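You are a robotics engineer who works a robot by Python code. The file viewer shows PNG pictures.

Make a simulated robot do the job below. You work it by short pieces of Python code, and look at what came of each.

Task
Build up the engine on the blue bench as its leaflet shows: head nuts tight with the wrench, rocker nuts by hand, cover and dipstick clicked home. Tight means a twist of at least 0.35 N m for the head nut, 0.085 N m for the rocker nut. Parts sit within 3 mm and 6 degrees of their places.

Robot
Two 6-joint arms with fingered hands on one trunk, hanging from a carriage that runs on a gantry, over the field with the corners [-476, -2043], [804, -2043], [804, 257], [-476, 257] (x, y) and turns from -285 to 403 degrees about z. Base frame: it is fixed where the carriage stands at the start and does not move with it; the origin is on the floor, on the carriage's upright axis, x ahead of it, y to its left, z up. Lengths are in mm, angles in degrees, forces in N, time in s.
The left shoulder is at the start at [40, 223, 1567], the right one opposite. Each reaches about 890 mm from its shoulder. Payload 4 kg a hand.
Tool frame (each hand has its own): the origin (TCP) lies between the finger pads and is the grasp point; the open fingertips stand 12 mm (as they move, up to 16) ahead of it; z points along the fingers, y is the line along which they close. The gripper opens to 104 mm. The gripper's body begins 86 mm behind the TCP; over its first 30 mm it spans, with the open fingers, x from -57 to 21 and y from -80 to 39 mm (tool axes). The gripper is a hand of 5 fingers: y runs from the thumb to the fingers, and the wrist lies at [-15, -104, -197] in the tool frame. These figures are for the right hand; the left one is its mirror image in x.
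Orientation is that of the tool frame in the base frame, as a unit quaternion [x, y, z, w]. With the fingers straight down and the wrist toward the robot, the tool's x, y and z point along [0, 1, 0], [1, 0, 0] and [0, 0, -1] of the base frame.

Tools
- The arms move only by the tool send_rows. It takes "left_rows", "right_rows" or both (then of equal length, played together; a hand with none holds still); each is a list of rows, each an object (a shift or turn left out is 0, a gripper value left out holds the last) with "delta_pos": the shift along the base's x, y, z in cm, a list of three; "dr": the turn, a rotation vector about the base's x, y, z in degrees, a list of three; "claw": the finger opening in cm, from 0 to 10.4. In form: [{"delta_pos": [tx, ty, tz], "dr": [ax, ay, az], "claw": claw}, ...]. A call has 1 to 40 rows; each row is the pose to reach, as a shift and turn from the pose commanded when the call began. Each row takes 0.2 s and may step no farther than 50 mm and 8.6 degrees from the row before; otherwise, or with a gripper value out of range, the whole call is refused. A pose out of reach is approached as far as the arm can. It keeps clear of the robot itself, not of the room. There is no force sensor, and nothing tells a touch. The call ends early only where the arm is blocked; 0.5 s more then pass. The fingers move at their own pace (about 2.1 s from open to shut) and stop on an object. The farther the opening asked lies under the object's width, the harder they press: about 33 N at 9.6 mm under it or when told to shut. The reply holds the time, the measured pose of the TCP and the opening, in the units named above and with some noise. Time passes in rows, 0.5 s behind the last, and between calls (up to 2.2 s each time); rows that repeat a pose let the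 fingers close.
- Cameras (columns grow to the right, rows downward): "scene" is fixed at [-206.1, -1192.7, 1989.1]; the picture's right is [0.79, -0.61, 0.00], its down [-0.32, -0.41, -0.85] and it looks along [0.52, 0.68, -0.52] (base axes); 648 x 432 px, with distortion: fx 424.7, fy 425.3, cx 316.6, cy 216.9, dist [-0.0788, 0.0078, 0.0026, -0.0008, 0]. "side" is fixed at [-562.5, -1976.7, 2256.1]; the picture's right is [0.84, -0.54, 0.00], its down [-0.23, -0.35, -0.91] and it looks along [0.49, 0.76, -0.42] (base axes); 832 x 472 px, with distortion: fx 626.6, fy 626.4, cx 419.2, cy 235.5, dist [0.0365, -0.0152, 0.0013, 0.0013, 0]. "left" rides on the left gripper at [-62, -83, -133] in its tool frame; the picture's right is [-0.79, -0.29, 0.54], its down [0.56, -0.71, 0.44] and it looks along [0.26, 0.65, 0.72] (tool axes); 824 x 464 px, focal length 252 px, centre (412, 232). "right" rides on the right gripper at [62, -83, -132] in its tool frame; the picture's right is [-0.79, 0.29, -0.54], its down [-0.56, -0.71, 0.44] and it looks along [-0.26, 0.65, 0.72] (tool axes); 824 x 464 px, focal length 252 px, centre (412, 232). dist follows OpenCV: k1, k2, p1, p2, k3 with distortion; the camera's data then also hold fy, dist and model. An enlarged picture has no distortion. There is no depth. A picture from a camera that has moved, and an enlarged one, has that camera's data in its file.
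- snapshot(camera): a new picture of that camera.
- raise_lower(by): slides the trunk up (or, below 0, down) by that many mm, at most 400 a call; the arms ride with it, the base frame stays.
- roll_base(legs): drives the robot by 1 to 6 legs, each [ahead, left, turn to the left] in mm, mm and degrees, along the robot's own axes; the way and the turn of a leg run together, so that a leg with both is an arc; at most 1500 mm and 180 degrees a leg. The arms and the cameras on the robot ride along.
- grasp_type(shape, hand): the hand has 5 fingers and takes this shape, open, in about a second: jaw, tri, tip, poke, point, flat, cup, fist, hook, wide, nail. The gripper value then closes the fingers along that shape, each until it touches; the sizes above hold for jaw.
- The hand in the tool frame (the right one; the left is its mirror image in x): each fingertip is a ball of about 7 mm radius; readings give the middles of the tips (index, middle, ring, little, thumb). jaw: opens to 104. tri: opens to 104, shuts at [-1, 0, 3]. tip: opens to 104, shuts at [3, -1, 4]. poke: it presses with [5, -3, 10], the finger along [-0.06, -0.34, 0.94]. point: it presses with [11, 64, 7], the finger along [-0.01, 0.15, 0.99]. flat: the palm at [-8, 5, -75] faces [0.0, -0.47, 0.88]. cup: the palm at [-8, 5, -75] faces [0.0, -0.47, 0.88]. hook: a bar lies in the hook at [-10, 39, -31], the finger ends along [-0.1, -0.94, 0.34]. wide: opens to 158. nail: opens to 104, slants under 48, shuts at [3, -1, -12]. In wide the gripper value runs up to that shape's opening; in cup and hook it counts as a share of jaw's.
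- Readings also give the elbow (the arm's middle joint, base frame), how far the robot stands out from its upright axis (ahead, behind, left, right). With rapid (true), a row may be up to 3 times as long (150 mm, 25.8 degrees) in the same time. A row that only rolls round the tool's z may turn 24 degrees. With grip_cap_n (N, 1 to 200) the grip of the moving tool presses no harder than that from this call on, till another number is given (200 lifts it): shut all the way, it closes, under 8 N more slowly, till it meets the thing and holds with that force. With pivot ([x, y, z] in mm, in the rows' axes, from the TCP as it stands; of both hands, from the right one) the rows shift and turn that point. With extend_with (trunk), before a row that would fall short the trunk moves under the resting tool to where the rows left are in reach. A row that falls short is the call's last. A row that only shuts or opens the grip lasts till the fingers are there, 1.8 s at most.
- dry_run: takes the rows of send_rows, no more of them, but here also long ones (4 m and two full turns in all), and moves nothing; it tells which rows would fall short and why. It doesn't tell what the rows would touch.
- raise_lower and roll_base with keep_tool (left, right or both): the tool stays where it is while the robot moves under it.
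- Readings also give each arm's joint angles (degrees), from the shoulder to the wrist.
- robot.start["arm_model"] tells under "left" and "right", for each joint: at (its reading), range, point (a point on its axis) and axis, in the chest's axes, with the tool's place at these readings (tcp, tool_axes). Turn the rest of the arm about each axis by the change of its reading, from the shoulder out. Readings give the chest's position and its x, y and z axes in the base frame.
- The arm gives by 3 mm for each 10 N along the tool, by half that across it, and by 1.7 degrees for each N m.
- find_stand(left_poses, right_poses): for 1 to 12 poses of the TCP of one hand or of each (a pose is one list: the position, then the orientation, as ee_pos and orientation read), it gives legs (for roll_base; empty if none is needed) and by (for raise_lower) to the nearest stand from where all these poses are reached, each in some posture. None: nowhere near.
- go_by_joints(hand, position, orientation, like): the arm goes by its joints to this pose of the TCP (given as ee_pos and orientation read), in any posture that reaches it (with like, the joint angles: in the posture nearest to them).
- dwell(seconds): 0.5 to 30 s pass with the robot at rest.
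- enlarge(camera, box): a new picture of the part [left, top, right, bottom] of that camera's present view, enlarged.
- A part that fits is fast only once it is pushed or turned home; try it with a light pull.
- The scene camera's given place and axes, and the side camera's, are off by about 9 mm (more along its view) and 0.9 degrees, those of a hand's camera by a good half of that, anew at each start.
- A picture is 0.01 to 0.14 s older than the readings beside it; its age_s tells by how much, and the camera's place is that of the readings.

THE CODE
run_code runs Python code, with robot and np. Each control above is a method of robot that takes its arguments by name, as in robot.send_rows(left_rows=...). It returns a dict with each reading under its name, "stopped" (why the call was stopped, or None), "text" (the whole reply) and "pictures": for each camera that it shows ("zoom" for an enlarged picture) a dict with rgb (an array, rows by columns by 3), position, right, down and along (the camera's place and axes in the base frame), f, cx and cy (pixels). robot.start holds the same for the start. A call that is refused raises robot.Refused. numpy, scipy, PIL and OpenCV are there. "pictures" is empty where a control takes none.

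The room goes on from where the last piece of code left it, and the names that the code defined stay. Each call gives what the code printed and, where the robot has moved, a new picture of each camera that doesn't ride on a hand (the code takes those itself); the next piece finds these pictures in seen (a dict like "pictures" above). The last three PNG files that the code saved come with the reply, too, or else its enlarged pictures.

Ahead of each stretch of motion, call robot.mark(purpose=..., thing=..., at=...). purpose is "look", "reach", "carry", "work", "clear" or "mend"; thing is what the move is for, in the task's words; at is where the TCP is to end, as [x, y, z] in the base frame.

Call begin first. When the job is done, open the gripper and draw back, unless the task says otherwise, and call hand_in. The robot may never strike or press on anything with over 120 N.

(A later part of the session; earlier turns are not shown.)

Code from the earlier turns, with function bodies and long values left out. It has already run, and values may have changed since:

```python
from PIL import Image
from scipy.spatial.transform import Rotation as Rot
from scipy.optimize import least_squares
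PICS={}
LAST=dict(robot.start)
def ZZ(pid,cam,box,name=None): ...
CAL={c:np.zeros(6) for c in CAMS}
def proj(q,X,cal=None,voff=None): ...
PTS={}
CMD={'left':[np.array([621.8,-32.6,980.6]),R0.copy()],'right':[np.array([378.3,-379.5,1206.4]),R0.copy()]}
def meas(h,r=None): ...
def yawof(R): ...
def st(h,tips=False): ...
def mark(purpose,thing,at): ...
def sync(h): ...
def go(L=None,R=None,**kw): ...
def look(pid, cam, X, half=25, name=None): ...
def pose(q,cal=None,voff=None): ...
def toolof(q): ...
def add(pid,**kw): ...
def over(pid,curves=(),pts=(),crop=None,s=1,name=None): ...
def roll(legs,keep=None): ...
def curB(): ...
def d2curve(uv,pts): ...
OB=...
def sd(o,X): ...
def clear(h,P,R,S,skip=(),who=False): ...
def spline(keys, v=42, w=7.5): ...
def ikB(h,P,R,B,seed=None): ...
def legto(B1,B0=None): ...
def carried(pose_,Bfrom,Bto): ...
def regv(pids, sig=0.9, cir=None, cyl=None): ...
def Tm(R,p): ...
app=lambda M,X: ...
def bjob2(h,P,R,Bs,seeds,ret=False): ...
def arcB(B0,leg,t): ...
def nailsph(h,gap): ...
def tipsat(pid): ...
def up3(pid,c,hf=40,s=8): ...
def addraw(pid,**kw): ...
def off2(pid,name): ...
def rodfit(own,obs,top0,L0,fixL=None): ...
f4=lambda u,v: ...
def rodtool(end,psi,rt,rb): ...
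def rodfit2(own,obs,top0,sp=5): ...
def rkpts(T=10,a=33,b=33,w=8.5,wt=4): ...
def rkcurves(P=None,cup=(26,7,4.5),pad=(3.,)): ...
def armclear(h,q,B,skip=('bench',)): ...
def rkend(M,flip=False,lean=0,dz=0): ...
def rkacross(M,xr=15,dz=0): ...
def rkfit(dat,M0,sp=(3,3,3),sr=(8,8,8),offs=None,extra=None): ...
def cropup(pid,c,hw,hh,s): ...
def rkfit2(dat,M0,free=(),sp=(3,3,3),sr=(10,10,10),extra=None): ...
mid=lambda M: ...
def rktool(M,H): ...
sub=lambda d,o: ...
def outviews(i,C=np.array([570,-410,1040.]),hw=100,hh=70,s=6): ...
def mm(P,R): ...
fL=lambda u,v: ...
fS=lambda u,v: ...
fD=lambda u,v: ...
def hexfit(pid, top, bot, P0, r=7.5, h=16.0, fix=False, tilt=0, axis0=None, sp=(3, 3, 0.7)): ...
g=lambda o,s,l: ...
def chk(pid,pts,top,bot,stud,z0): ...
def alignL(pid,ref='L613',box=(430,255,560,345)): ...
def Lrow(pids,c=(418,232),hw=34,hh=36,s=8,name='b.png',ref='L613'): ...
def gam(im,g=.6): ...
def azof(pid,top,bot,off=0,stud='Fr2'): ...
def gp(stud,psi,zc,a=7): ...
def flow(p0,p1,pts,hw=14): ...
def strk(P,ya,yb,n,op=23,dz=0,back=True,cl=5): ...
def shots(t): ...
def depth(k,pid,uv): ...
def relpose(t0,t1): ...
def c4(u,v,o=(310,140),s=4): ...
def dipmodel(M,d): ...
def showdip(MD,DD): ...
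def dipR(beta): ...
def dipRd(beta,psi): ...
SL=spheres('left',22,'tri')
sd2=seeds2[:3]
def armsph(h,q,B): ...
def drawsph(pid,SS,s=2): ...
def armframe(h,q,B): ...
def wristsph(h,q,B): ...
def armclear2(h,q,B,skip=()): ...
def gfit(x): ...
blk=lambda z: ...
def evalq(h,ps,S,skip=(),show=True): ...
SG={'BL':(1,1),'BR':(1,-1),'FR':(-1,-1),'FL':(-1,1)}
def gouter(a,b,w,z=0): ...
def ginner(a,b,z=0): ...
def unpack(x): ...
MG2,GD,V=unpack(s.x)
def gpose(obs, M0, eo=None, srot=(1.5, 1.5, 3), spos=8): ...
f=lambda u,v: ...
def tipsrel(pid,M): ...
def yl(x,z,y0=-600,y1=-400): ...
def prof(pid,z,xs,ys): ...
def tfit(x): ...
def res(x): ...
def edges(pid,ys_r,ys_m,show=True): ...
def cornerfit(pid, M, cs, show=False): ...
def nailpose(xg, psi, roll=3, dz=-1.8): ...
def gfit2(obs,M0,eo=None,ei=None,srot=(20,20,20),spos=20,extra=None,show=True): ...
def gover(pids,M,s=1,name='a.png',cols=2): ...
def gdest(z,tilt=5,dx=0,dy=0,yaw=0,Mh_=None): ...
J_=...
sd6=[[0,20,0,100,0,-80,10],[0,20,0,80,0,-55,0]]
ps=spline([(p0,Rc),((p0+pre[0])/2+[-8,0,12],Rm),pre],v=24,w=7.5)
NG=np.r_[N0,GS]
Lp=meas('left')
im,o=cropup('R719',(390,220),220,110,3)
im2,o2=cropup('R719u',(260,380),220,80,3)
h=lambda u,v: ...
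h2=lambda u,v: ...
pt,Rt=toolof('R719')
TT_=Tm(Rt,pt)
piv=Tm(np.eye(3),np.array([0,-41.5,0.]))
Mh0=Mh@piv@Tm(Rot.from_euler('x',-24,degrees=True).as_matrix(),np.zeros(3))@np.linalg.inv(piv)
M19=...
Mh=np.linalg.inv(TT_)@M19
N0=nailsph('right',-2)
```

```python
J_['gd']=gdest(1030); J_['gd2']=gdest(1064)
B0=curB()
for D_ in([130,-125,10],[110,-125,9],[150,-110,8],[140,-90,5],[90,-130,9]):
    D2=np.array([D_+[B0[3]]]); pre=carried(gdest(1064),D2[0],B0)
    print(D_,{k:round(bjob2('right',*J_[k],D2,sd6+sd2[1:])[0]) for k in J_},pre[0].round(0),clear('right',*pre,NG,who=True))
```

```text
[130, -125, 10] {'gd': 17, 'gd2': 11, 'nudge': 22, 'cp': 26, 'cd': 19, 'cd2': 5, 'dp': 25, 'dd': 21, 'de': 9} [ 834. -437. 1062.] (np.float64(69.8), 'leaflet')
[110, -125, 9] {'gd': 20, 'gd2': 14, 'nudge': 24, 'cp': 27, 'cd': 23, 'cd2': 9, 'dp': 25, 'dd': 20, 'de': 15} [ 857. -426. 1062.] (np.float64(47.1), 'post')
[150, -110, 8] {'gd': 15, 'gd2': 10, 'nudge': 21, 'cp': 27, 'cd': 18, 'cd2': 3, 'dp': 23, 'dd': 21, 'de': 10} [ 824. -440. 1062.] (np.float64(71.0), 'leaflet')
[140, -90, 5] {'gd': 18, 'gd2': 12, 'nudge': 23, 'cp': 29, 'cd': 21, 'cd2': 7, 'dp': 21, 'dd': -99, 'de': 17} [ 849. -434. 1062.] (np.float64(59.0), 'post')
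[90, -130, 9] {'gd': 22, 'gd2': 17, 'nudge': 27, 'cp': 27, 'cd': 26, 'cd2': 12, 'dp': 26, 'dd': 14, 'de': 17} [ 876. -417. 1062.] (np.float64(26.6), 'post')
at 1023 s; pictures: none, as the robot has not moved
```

```python
D2=[102,-128,9,B0[3]]; hov=gdest(1066); pre=carried((hov[0]+[-20,-8,0],hov[1]),D2,B0); print(pre[0])
p0,Rc=CMD['right']; ps=spline([(p0,Rc),pre],v=22,w=6)
GS=np.c_[app(Mh,gouter(*GD)[::4]),np.full(len(gouter(*GD)[::4]),3.)]; NG=np.r_[N0,GS]
o=evalq('right',ps,NG); assert o[:,0].min()>5 and o[:,2].min()>30
leg=legto(D2); qq=ikB('right',*pre,B0)[1]; cl=[]
for t in np.linspace(0,1,9):
    B=arcB(B0,leg,t); c=(clear('right',*carried(pre,B0,B),NG,who=True),armclear2('right',qq,B),clear('left',*carried(Lp,B0,B),SL,who=True)); cl.append(min(x[0] for x in c))
print(np.round(cl)); assert min(cl)>12
mark('carry','cover gasket',gdest(1031)[0])
go(R=ps); st('right',True)
ZZ('R720','right',[345,235,485,314]); ZZ('R720u','right',[350,150,490,229])
pt,Rt=toolof('R720'); gover(['R720','R720u'],Tm(Rt,pt)@Mh)
```

```text
[ 845.96 -432.55 1063.62]
[ 792. -463. 1005.] -8 m 18 step 4 70.3 handle (113.0, 'rn2') [-16.  10.   0. 117.  -3. -93.  26.]
[ 803. -457. 1017.] -6 m 20 step 3 64.7 handle (120.0, 'rn2') [-17.  11.   0. 120.  -2. -90.  27.]
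[ 814. -451. 1028.] -5 m 17 step 4 65.8 handle (127.0, 'rn2') [-18.  12.   0. 123.  -2. -86.  28.]
[ 824. -445. 1040.] -3 m 15 step 4 73.2 handle (133.0, 'rn2') [-19.  12.   0. 125.  -1. -82.  29.]
[ 835. -439. 1052.] -2 m 13 step 5 62.6 post (139.0, 'rn2') [-21.  13.   0. 127.  -0. -77.  30.]
[ 846. -433. 1064.] -1 m 12 step 5 49.7 post (145.0, 'rn2') [-22.  14.   0. 128.  -0. -72.  31.]
min margin 12.1 max step 5 min clear 49.7 arm 113
[50. 63. 64. 66. 58. 38. 25. 19. 16.]
right t 1024.8 pos [ 846.6 -431.9 1063.2] yaw -0.8 err [ 0.64  0.65 -0.42] [-0.02  0.03  0.01] gap 0.3 q [-22, 14, 0, 128, 0, -72, 30]
right t 1024.8 pos [ 846.6 -431.9 1063.2] yaw -0.8 err [ 0.64  0.65 -0.42] [-0.02  0.03  0.01] gap 0.3 q [-22, 14, 0, 128, 0, -72, 30]
   tips [[5.2, 4.9, -12.2], [-9.3, -3.0, -59.3], [-27.6, -4.1, -65.6], [-43.2, -7.3, -71.1], [-0.1, -8.8, -14.5]]
at 1025 s; pictures: scene, side, a.png
```

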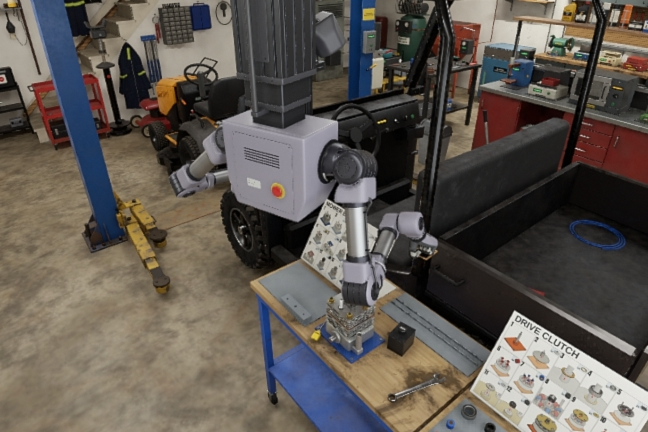

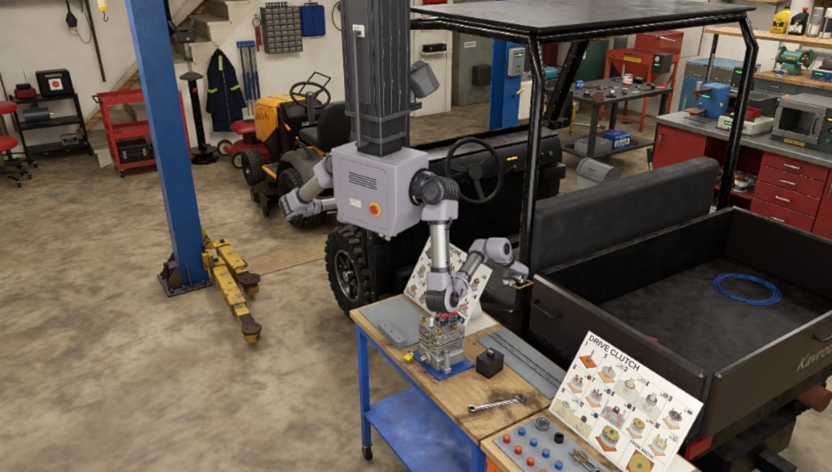

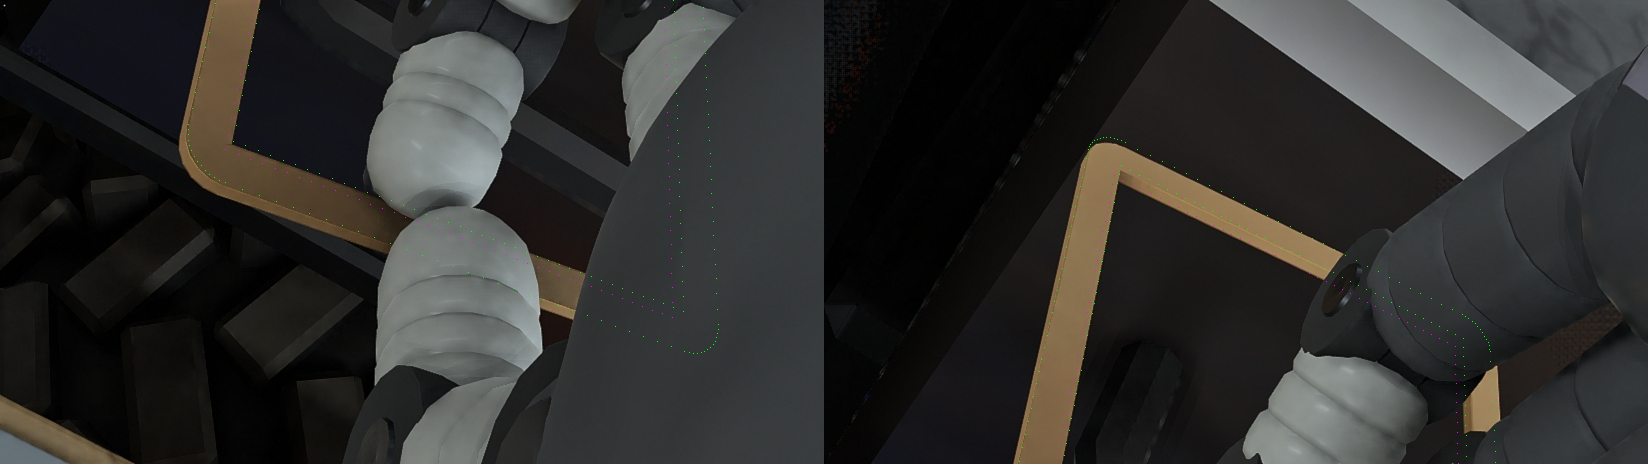

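```python
roll([legto(D2)]); sync('right'); sync('left'); st('right',True)
ZZ('R721','right',[345,235,485,314]); ZZ('R721u','right',[350,150,490,229]); ZZ('R721w','right',[230,170,510,328])
look('L721','left',[555,-400,1035],half=55)
pt,Rt=toolof('R721'); gover(['R721','R721u','R721w','L721'],Tm(Rt,pt)@Mh)
print(pose(PICS['L721'])[0])
```

```text
left t 1027.2 pos [ 434.7  230.9 1080.8] yaw -50.7 err [2.73 1.36 2.1 ] [ 0.12  0.   -0.02] gap 22.3 q [-15, 50, 0, 98, 130, -56, -91]
right t 1027.2 pos [ 505.4 -392.3 1063.1] yaw -10.4 err [0.76 0.89 0.58] [ 0.11 -0.03  0.02] gap 0.3 q [-22, 14, 0, 128, 0, -72, 30]
chest [  98.6 -122.  1515.3] 9.37
right t 1027.2 pos [ 505.4 -392.3 1063.1] yaw -10.4 err [0. 0. 0.] [0. 0. 0.] gap 0.3 q [-22, 14, 0, 128, 0, -72, 30]
   tips [[5.7, 3.8, -10.3], [-9.3, -3.0, -59.3], [-27.6, -4.1, -65.6], [-43.2, -7.3, -71.1], [-0.3, -8.8, -13.0]]
[ 302.13  306.98 1127.16]
at 1027 s; pictures: scene, side, a.png
```

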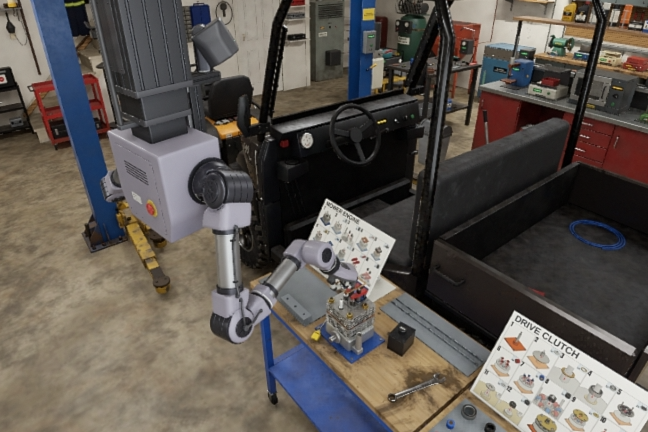

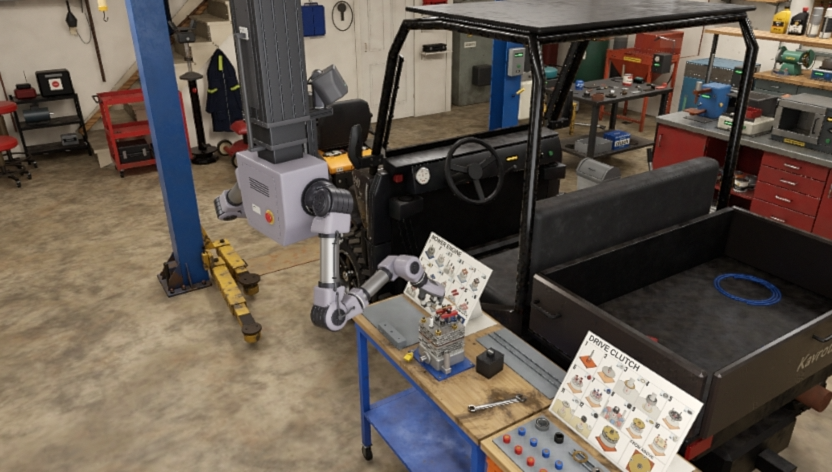

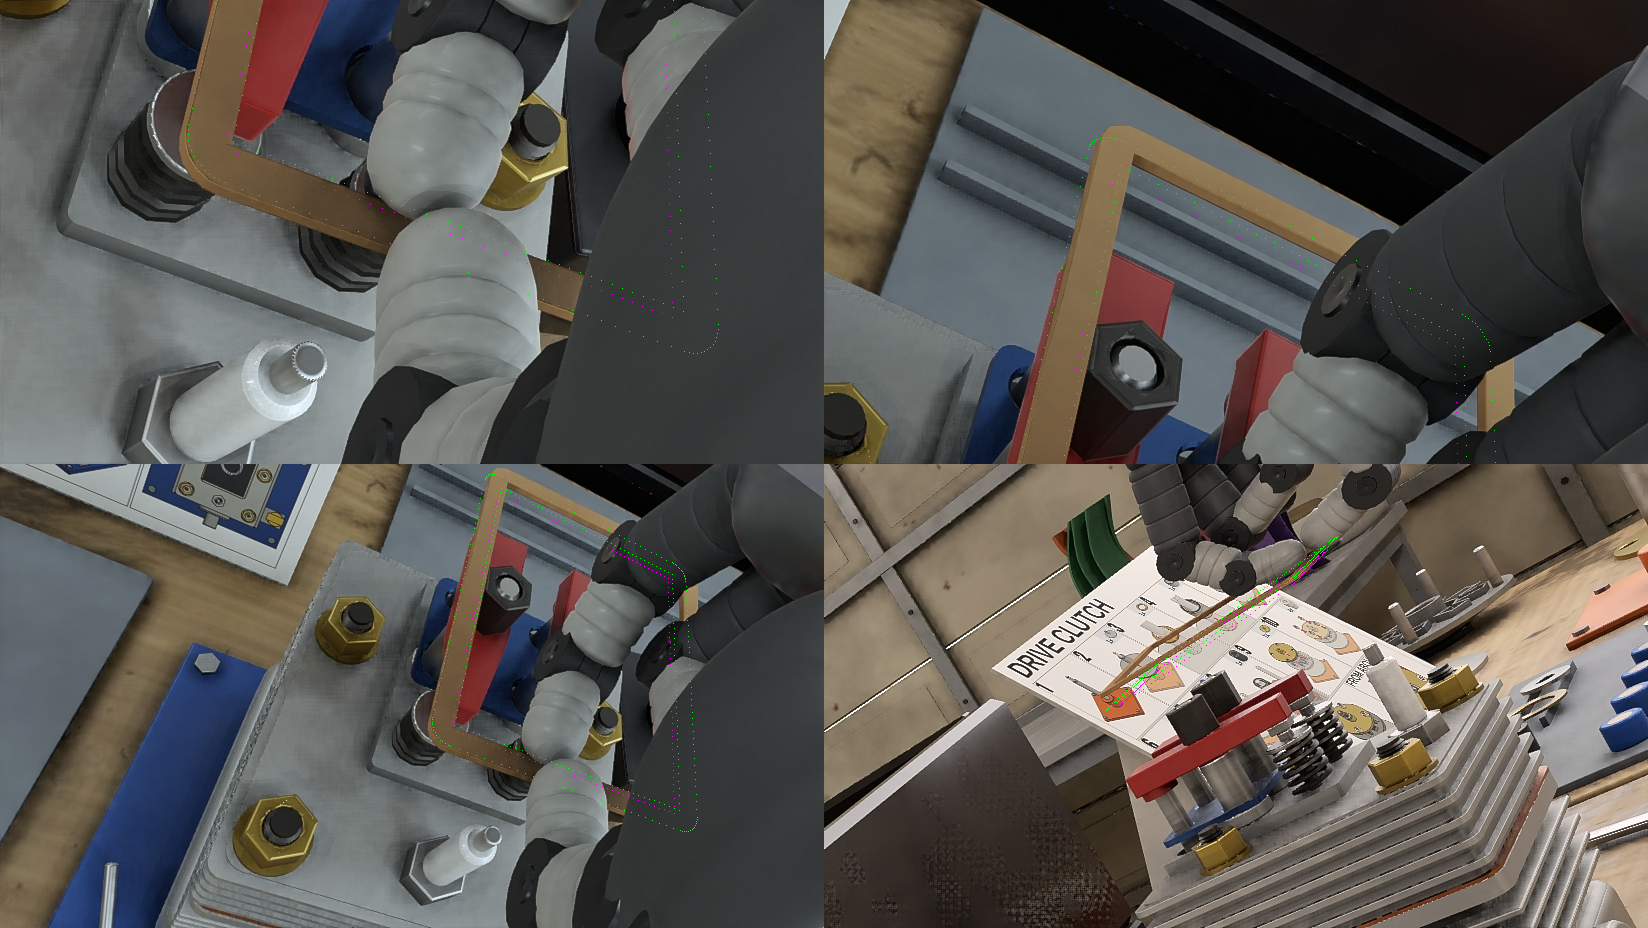

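```python
cs=[(283,359),(351,151),(607,253),(492,372),(508,121)]
im=[cropup('R721w',c,26,26,6) for c in cs]; print([o.tolist() for i,o in im])
im2=[cropup('R721',(235,145),26,26,6),cropup('R721u',(310,153),26,26,6),cropup('R721u',(672,395),26,26,6),cropup('R721',(560,285),26,26,6),cropup('R721u',(510,235),26,26,6)]; print([o.tolist() for i,o in im2])
Image.fromarray(np.vstack([np.hstack([i for i,o in im]),np.hstack([i for i,o in im2])])).save('a.png')
look('L721b','left',[545,-398,1040],half=20)
Image.fromarray(np.array(over('L721b',[],[PTS[k] for k in('sA','sB','Fr1','Fr2','Fplug','sD')],s=2))).save('b.png')
```

```text
[[257, 333], [325, 125], [581, 227], [466, 346], [482, 95]]
[[209, 119], [284, 127], [646, 369], [534, 259], [484, 209]]
at 1027 s; pictures: a.png, b.png
```

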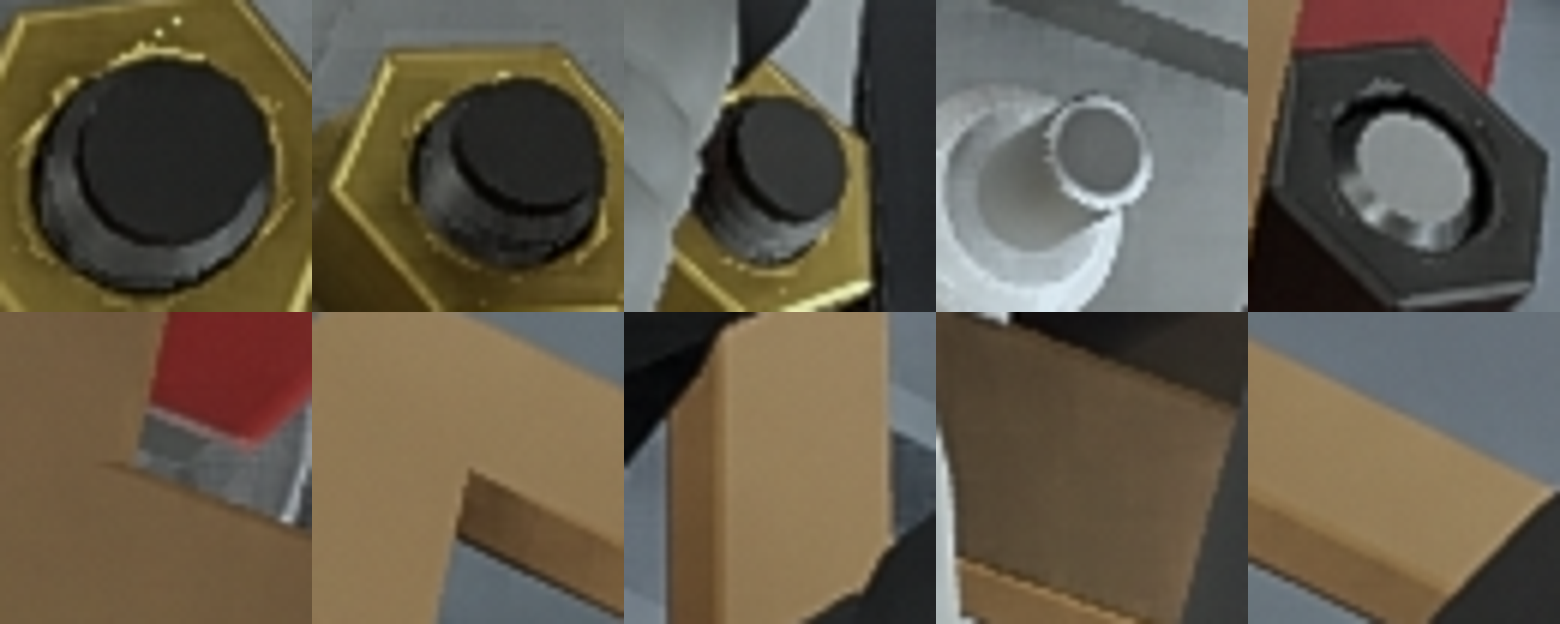

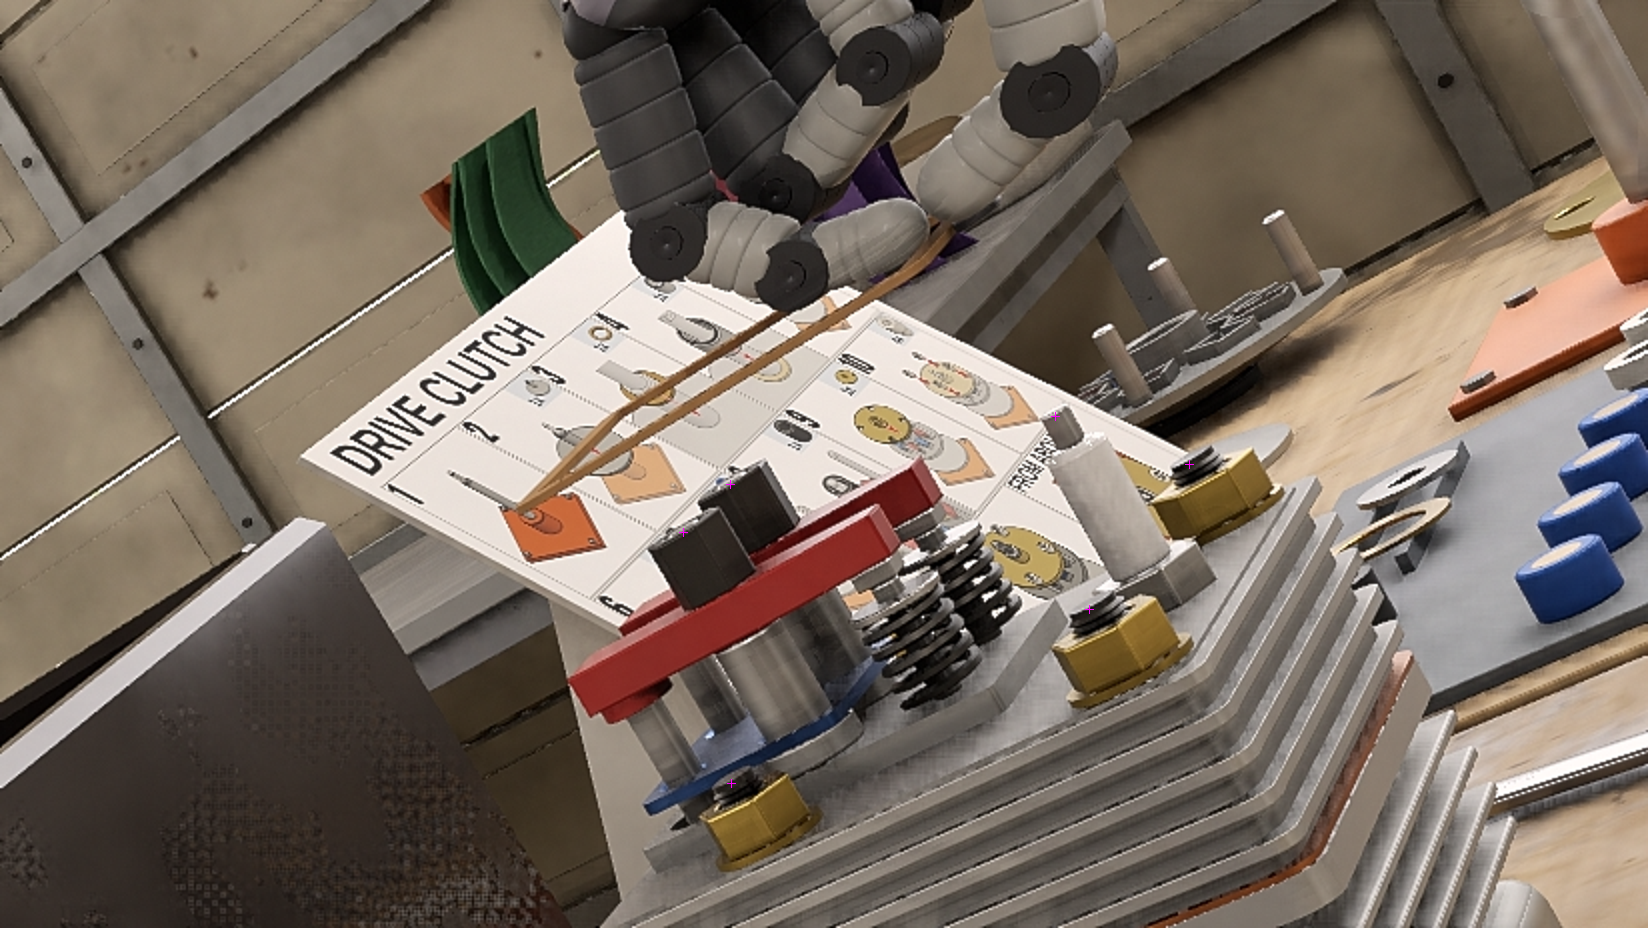

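```python
PTS['Fr1']=np.array([567.8,-381.2,1044.0]); PTS['Fr2']=np.array([567.8,-415.2,1044.0])
k6=lambda o,i,u,v:(o[0]+(u-312*i)/6,o[1]+(v%312)/6)
def addc(pid,**kw): add(pid,**{k:(v[0]-.5,v[1]-.5) for k,v in kw.items()})
addc('R721w',sA=k6((257,333),0,175,151),sB=k6((325,125),1,525,141),sC=k6((581,227),2,789,153),Fplug=k6((466,346),3,1099,150),Fr1=k6((482,95),4,1413,165))
regv(['R721w','R721','R721u'],sig=1.3)
addc('L721b',sA=(546.5,300.5),sB=(365.5,388),Fr1=(342.5,264),Fr2=(366.5,240),Fplug=(529,206),sD=(596.5,228.5))
regv(['L721b'],sig=2.5)
gmid=np.c_[ginner(GD[0]+2.5,GD[1]+2.5,-1)]
Lpts=np.array([(700,394),(850,308),(600,451),(700,363),(650,393),(590,440)])/2.
pt,Rt=toolof('R721'); TT_=Tm(Rt,pt); print(pt,meas('right')[0])
M21=gfit2({'R721':{'FR':k6((209,119),0,132,466)},'R721u':{'FL':k6((284,127),1,470,467)}},TT_@Mh,
  eo={'R721u':[k6((284,127),1,560,358),k6((484,209),4,1540,483),k6((646,369),2,888,430)],'R721':[k6((534,259),3,1050,590)]},
  ei={'R721':[k6((534,259),3,1230,408),k6((209,119),0,290,526),k6((209,119),0,165,315)],'R721u':[k6((646,369),2,722,450),k6((484,209),4,1440,590)]},
  extra=lambda M:d2curve(proj('L721b',app(M,gmid)),Lpts)/1.,srot=(6,6,6),spos=5)
Mh=np.linalg.inv(TT_)@M21; print(Mh); print(M21); print('bar centre in tool',app(Mh,np.array([-7,-41.5,0.])))
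gover(['R721','R721u','R721w','L721b'],M21)
```

```text
R721w off [ 0.05  0.9  -1.  ] [ 0.01 -0.03 -0.02] res [ 0.7 -0.7  0.3 -0.9  0.9 -0.4 -1.8  1.4 -0.7  0.7]
L721b off [ 0.8  -0.34 -0.96] [ 0.01 -0.01  0.01] res [-0.6  0.9  0.8  0.6  0.5 -0.6 -0.  -0.4  0.  -0.9 -0.7  0.4]
[ 505.38 -392.57 1061.43] [ 505.4 -392.3 1063.1]
d [-2.6   0.89  5.14 -1.45 -1.21 -0.44] sd [0.16 0.09 0.2  0.13 0.13 0.07] res [ 0.1 -0.1 -3.1 -1.5 -0.5 -0.1 -3.8 -1.8 -0.1  0.3  0.  -2.7 -1.1 -2.9  3.7 -0.9  3.5  5.3  6.6]
[[-0.98  0.17  0.11  4.4 ]
 [ 0.18  0.98  0.03 38.19]
 [-0.1   0.05 -0.99 -8.25]
 [ 0.    0.    0.    1.  ]]
[[   0.      1.      0.07  543.84]
 [  -1.     -0.      0.02 -395.76]
 [   0.02   -0.07    1.   1068.97]
 [   0.      0.      0.      1.  ]]
bar centre in tool [ 4.01 -3.87 -9.72]
at 1027 s; pictures: a.png
```

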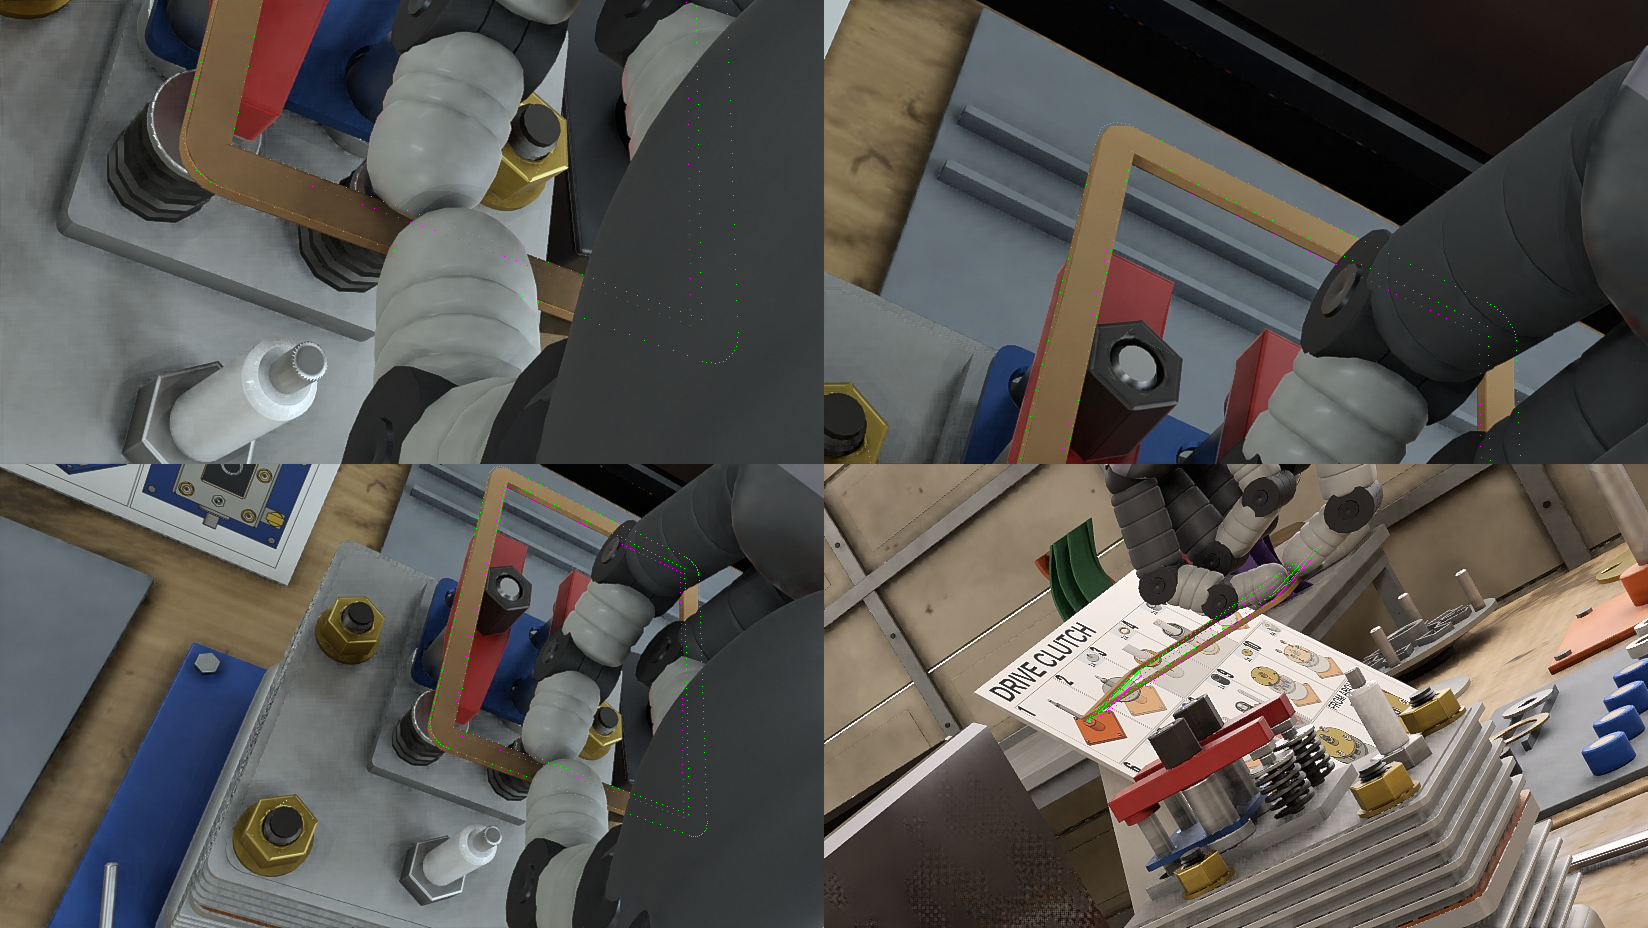

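```python
barN=np.linspace([-31.5,-45,-1],[-31.5,45,-1],30); barF=np.linspace([31.5,-45,-1],[31.5,45,-1],30); barE=np.linspace([-35,41.5,-1],[35,41.5,-1],30)
LN=np.array([(700,394),(850,308),(600,451)])/2.; LF=np.array([(700,362),(650,392),(760,324)])/2.; LE=np.array([(578,452)])/2.
ex=lambda M:np.r_[d2curve(proj('L721b',app(M,barN)),LN),d2curve(proj('L721b',app(M,barF)),LF),d2curve(proj('L721b',app(M,barE)),LE)/2]
pt_,Rt_=toolof('R719'); Mh19=np.linalg.inv(Tm(Rt_,pt_))@M19
M21=gfit2({'R721':{'FR':k6((209,119),0,132,466)},'R721u':{'FL':k6((284,127),1,470,467)}},TT_@Mh19,
  eo={'R721u':[k6((284,127),1,560,358),k6((484,209),4,1540,483),k6((646,369),2,888,430)],'R721':[k6((534,259),3,1050,590)]},
  ei={'R721':[k6((534,259),3,1230,408),k6((209,119),0,290,526),k6((209,119),0,165,315)],'R721u':[k6((646,369),2,722,450),k6((484,209),4,1440,590)]},
  extra=ex,srot=(6,6,6),spos=5)
Mh=np.linalg.inv(TT_)@M21; print(Mh); print(M21); print('bar centre in tool',app(Mh,np.array([-7,-41.5,0.])))
gover(['R721','R721u','R721w','L721b'],M21)
```

```text
d [-3.01  1.08  5.63 -1.29 -0.97 -0.48] sd [0.15 0.08 0.18 0.13 0.12 0.07] res [ 0.4 -0.3 -3.4 -2.1 -0.7  0.3 -4.  -2.4 -0.6  0.5  0.2 -3.  -0.8  1.6 -5.4  6.4  3.3  5.2  1.8 -3.1]
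[[-0.98  0.17  0.11  4.55]
 [ 0.18  0.98  0.04 37.74]
 [-0.1   0.06 -0.99 -8.72]
 [ 0.    0.    0.    1.  ]]
[[  -0.      1.      0.07  543.43]
 [  -1.     -0.      0.02 -395.57]
 [   0.02   -0.07    1.   1069.46]
 [   0.      0.      0.      1.  ]]
bar centre in tool [  4.2   -4.31 -10.39]
at 1027 s; pictures: a.png
```

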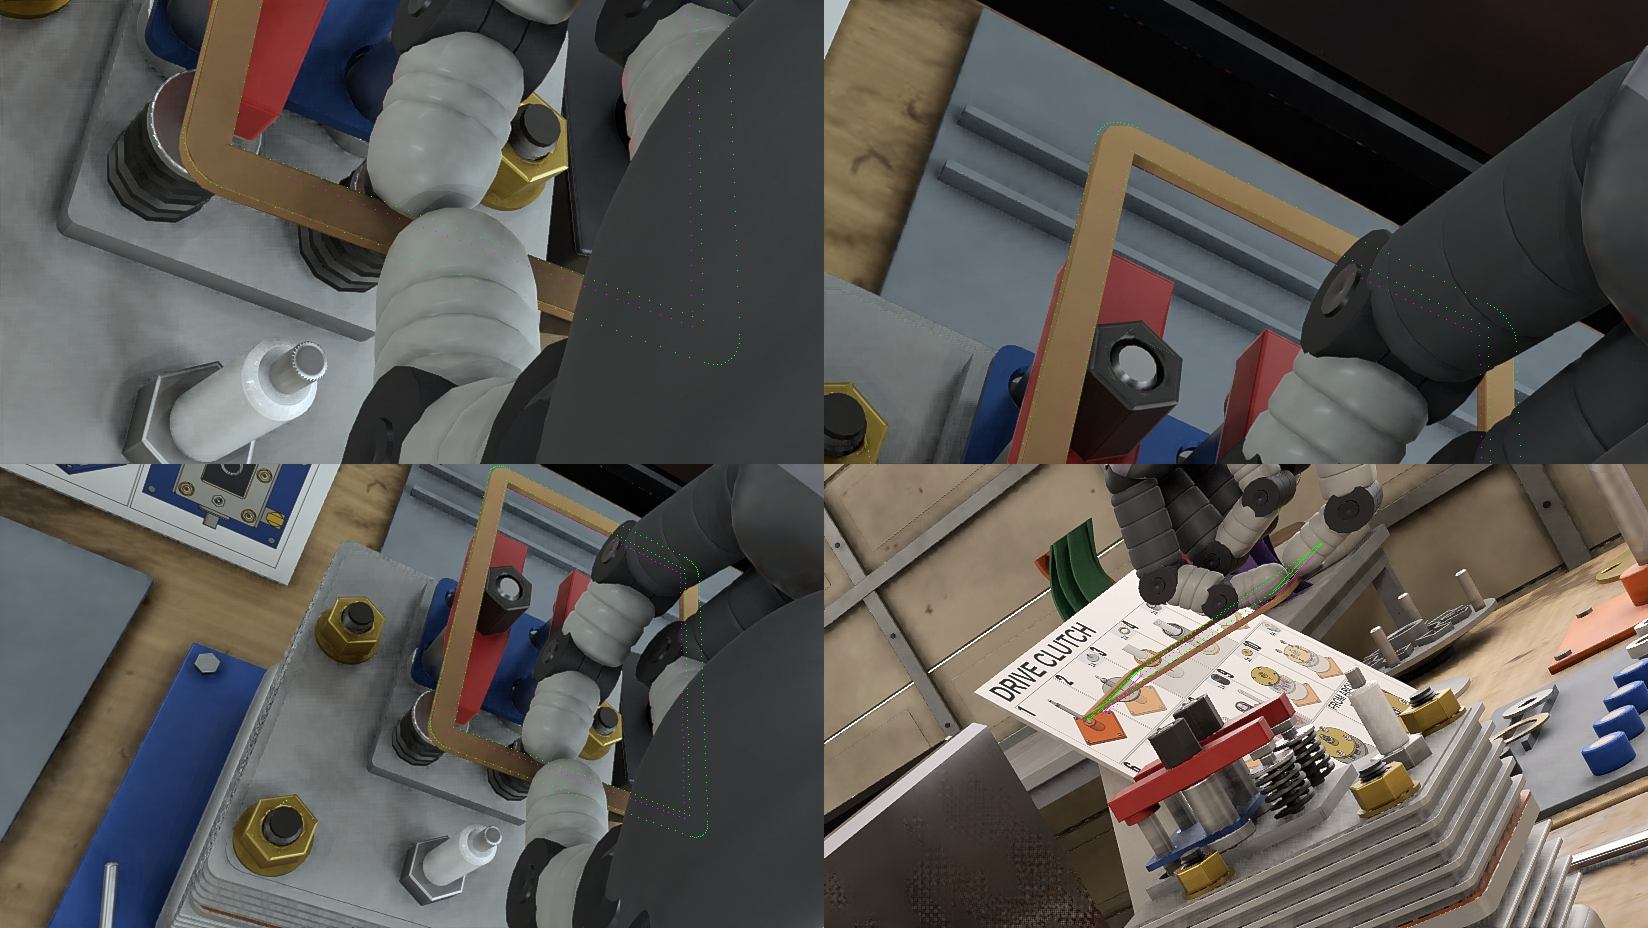

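```python
ZZ('R722','right',[345,235,485,314]); ZZ('R722u','right',[350,150,490,229]); look('L722','left',[545,-398,1040],half=20)
print(robot.snapshot(camera='right')['right_fingertips'])
Image.fromarray(np.vstack([np.hstack([PICS[a]['rgb'],PICS[b]['rgb']]) for a,b in(('R721','R722'),('R721u','R722u'),('L721b','L722'))])).save('a.png')
```

```text
Traceback (most recent call last):
  File "code723", line 3, in <module>
    print(robot.snapshot(camera='right')['right_fingertips'])
          ~~~~~~~~~~~~~~~~~~~~~~~~~~~~~~^^^^^^^^^^^^^^^^^^^^
KeyError: 'right_fingertips'
at 1027 s; pictures: 2636_zoom.png, 2637_zoom.png, 2639_zoom.png
```

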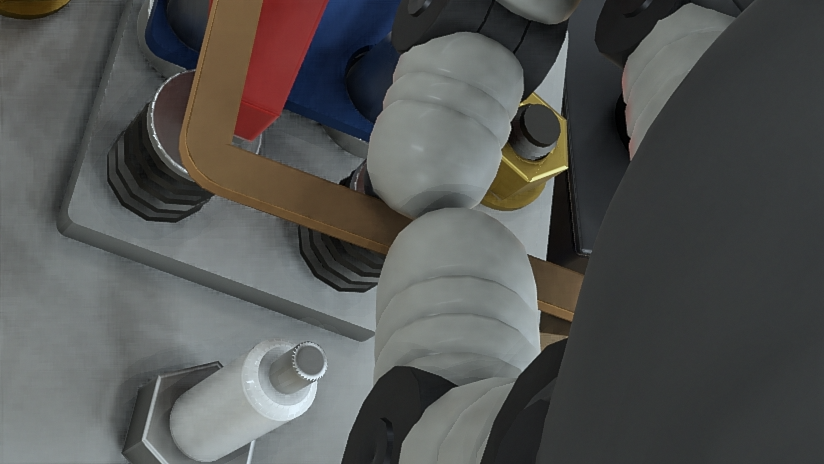

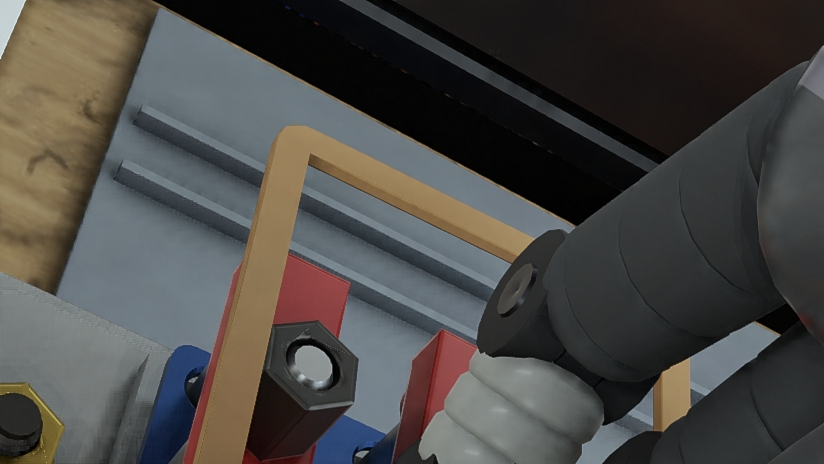

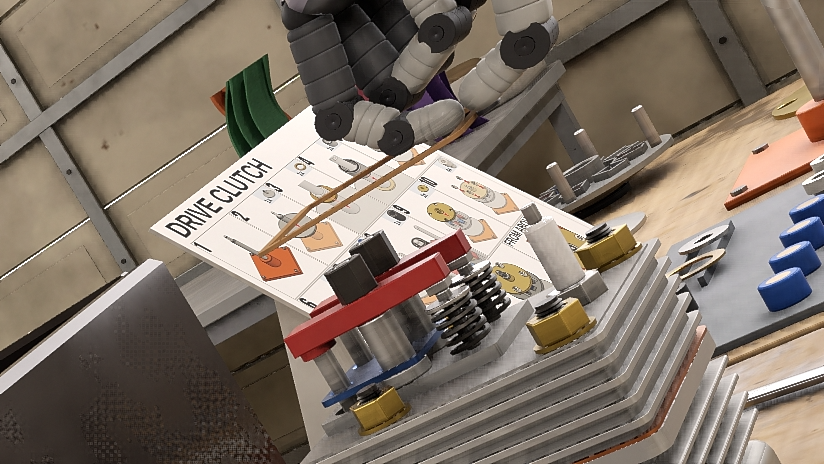

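```python
OBS21=dict(obs={'R721':{'FR':k6((209,119),0,132,466)},'R721u':{'FL':k6((284,127),1,470,467)}},
  eo={'R721u':[k6((284,127),1,560,358),k6((484,209),4,1540,483),k6((646,369),2,888,430)],'R721':[k6((534,259),3,1050,590)]},
  ei={'R721':[k6((534,259),3,1230,408),k6((209,119),0,290,526),k6((209,119),0,165,315)],'R721u':[k6((646,369),2,722,450),k6((484,209),4,1440,590)]})
M21=gfit2(M0=TT_@Mh19,srot=(6,6,6),spos=5,**OBS21)
Mh=np.linalg.inv(TT_)@M21; print(M21); print('bar centre in tool',app(Mh,np.array([-7,-41.5,0.]))); print(ex(M21).round(1))
cs=[(app(M21,gouter(*GD)),(0,255,0)),(app(M21,ginner(*GD[:2])),(0,0,255))]
over('L721b',cs,[pt+Rt@np.array(t) for t in LAST['right_fingertips']],crop=(230,60,530,290),s=5,name='a.png')
```

```text
d [-0.88  0.03  2.81 -1.42 -2.22 -0.37] sd [0.35 0.18 0.45 0.16 0.24 0.07] res [ 0.1 -0.2 -0.3  0.6 -0.3 -0.  -0.4 -0.9  0.3  0.4  0.1  0.6 -0.8]
[[   0.      1.      0.05  545.55]
 [  -1.      0.      0.02 -396.62]
 [   0.02   -0.05    1.   1066.64]
 [   0.      0.      0.      1.  ]]
bar centre in tool [ 3.17 -1.98 -6.77]
[ 8.1  3.1 11.6  7.9  9.2  7.2 -4.5]
at 1027 s; pictures: a.png
```

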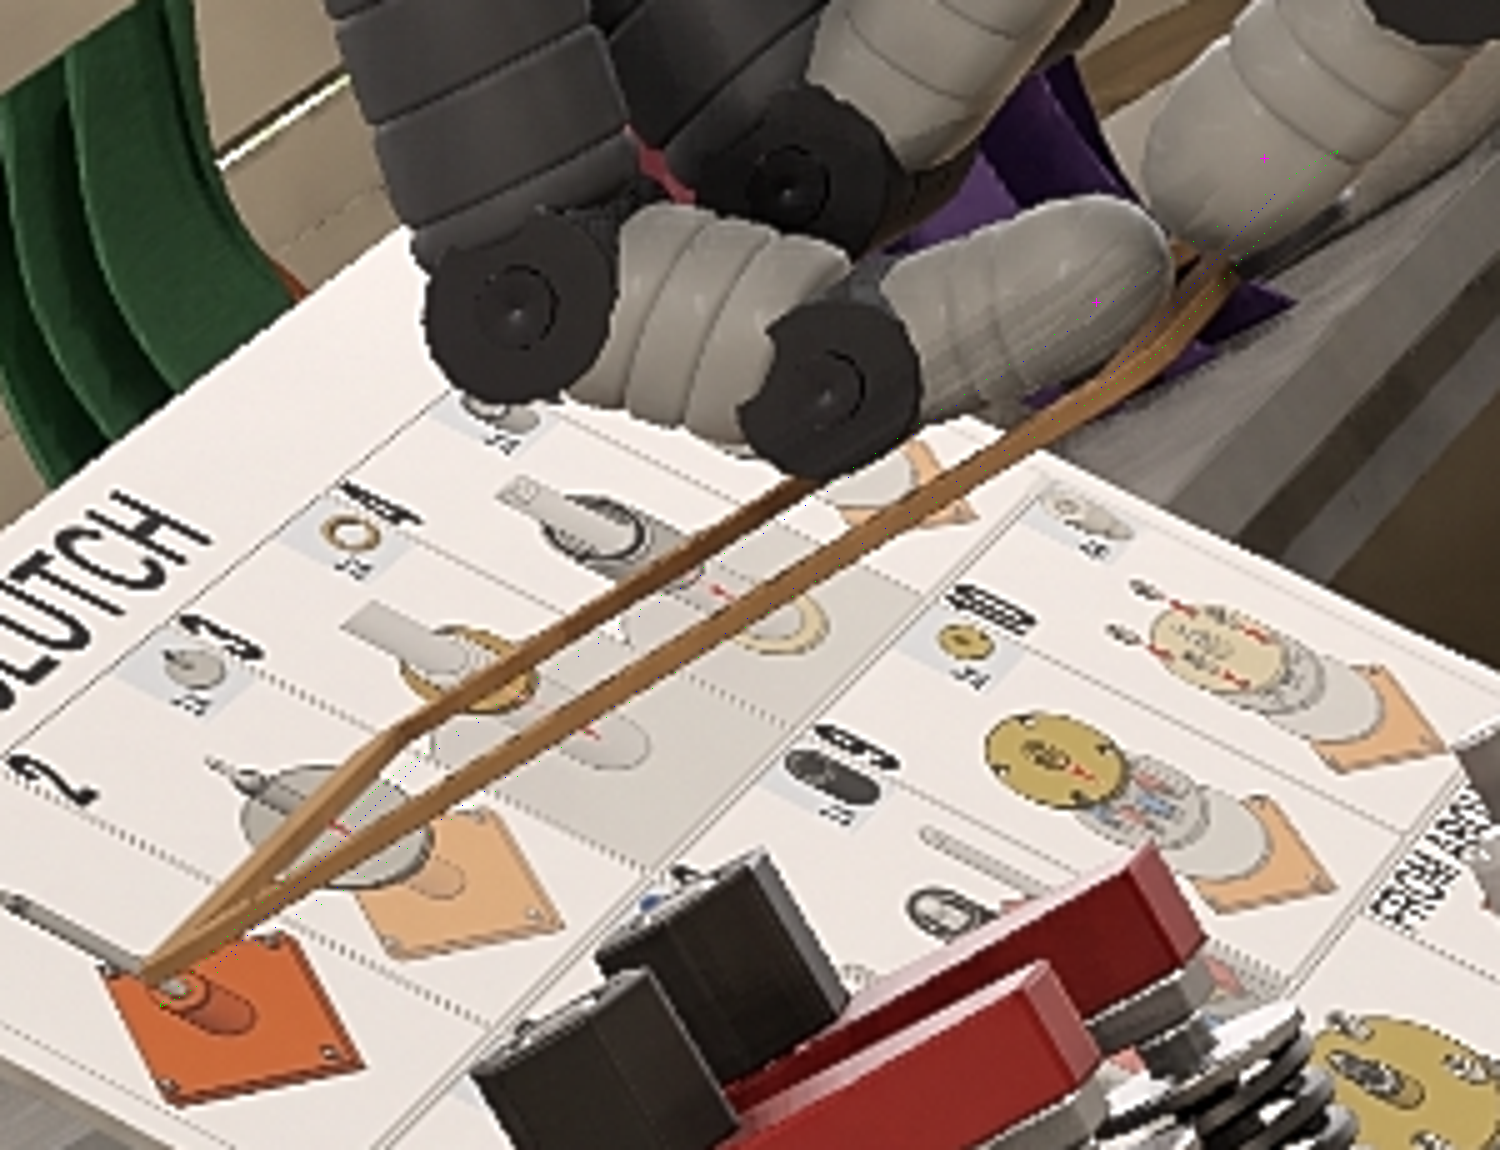

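```python
GD0=GD.copy()
def res(x):
    global GD
    GD=np.array([x[6],x[7],x[8]]); M=Tm(Rot.from_rotvec(np.radians(x[3:6])).as_matrix()@M21[:3,:3],M21[:3,3]+x[:3]); o=[]
    for p,d in OBS21['obs'].items():
        for c,uv in d.items(): o.append((proj(p,app(M,np.array([SG[c][0]*GD[0],SG[c][1]*GD[1],0.])))-uv)/.7)
    for p,l in OBS21['eo'].items(): o.append(d2curve(proj(p,app(M,gouter(*GD))),np.array(l,float)))
    for p,l in OBS21['ei'].items(): o.append(d2curve(proj(p,app(M,ginner(*GD[:2]))),np.array(l,float)))
    bN=np.linspace([-GD[0]-2.5,-45,-1],[-GD[0]-2.5,45,-1],30); bF=bN*[-1,1,1]; bE=np.linspace([-35,GD[1]+2.5,-1],[35,GD[1]+2.5,-1],30)
    o.append(np.r_[d2curve(proj('L721b',app(M,bN)),LN),d2curve(proj('L721b',app(M,bF)),LF),d2curve(proj('L721b',app(M,bE)),LE)/2])
    return np.concatenate(o)
s=least_squares(res,np.r_[np.zeros(6),GD0]); print(s.x.round(2),s.fun.round(1)); GD=GD0.copy()
box=lambda x0,x1,y0,y1,z:np.concatenate([np.linspace([x0,y0,z],[x1,y0,z],60),np.linspace([x1,y0,z],[x1,y1,z],20),np.linspace([x1,y1,z],[x0,y1,z],60),np.linspace([x0,y1,z],[x0,y0,z],20)])
cs=[(box(535,600.6,-389.5,-372.7,1029.7),(0,255,0)),(blk(986.4),(0,255,255)),(box(489,609,-458,-338,980.4),(255,255,0))]
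Image.fromarray(np.vstack([np.array(over('L721b',cs,s=1.6)),np.array(over('R721w',cs,s=1.6))])).save('a.png')
print({k:PICS['L721b'][k] for k in('f','cx','cy','age_s')},CAL['left'])
```

```text
[-3.15  1.71  3.    1.08 -3.07  0.86 28.36 36.24  4.74] [-0.8  0.8  0.4  0.9 -1.4  0.  -0.1  0.9  1.  -0.4 -0.3  0.   0.1 -0.6 -1.9  0.4  0.5  0.5  1.3 -0.3]
{'f': 1494.0, 'cx': -391.3, 'cy': 753.7, 'age_s': 0.018} [ 1.22  0.02  8.84  0.01 -0.   -0.  ]
at 1027 s; pictures: a.png
```

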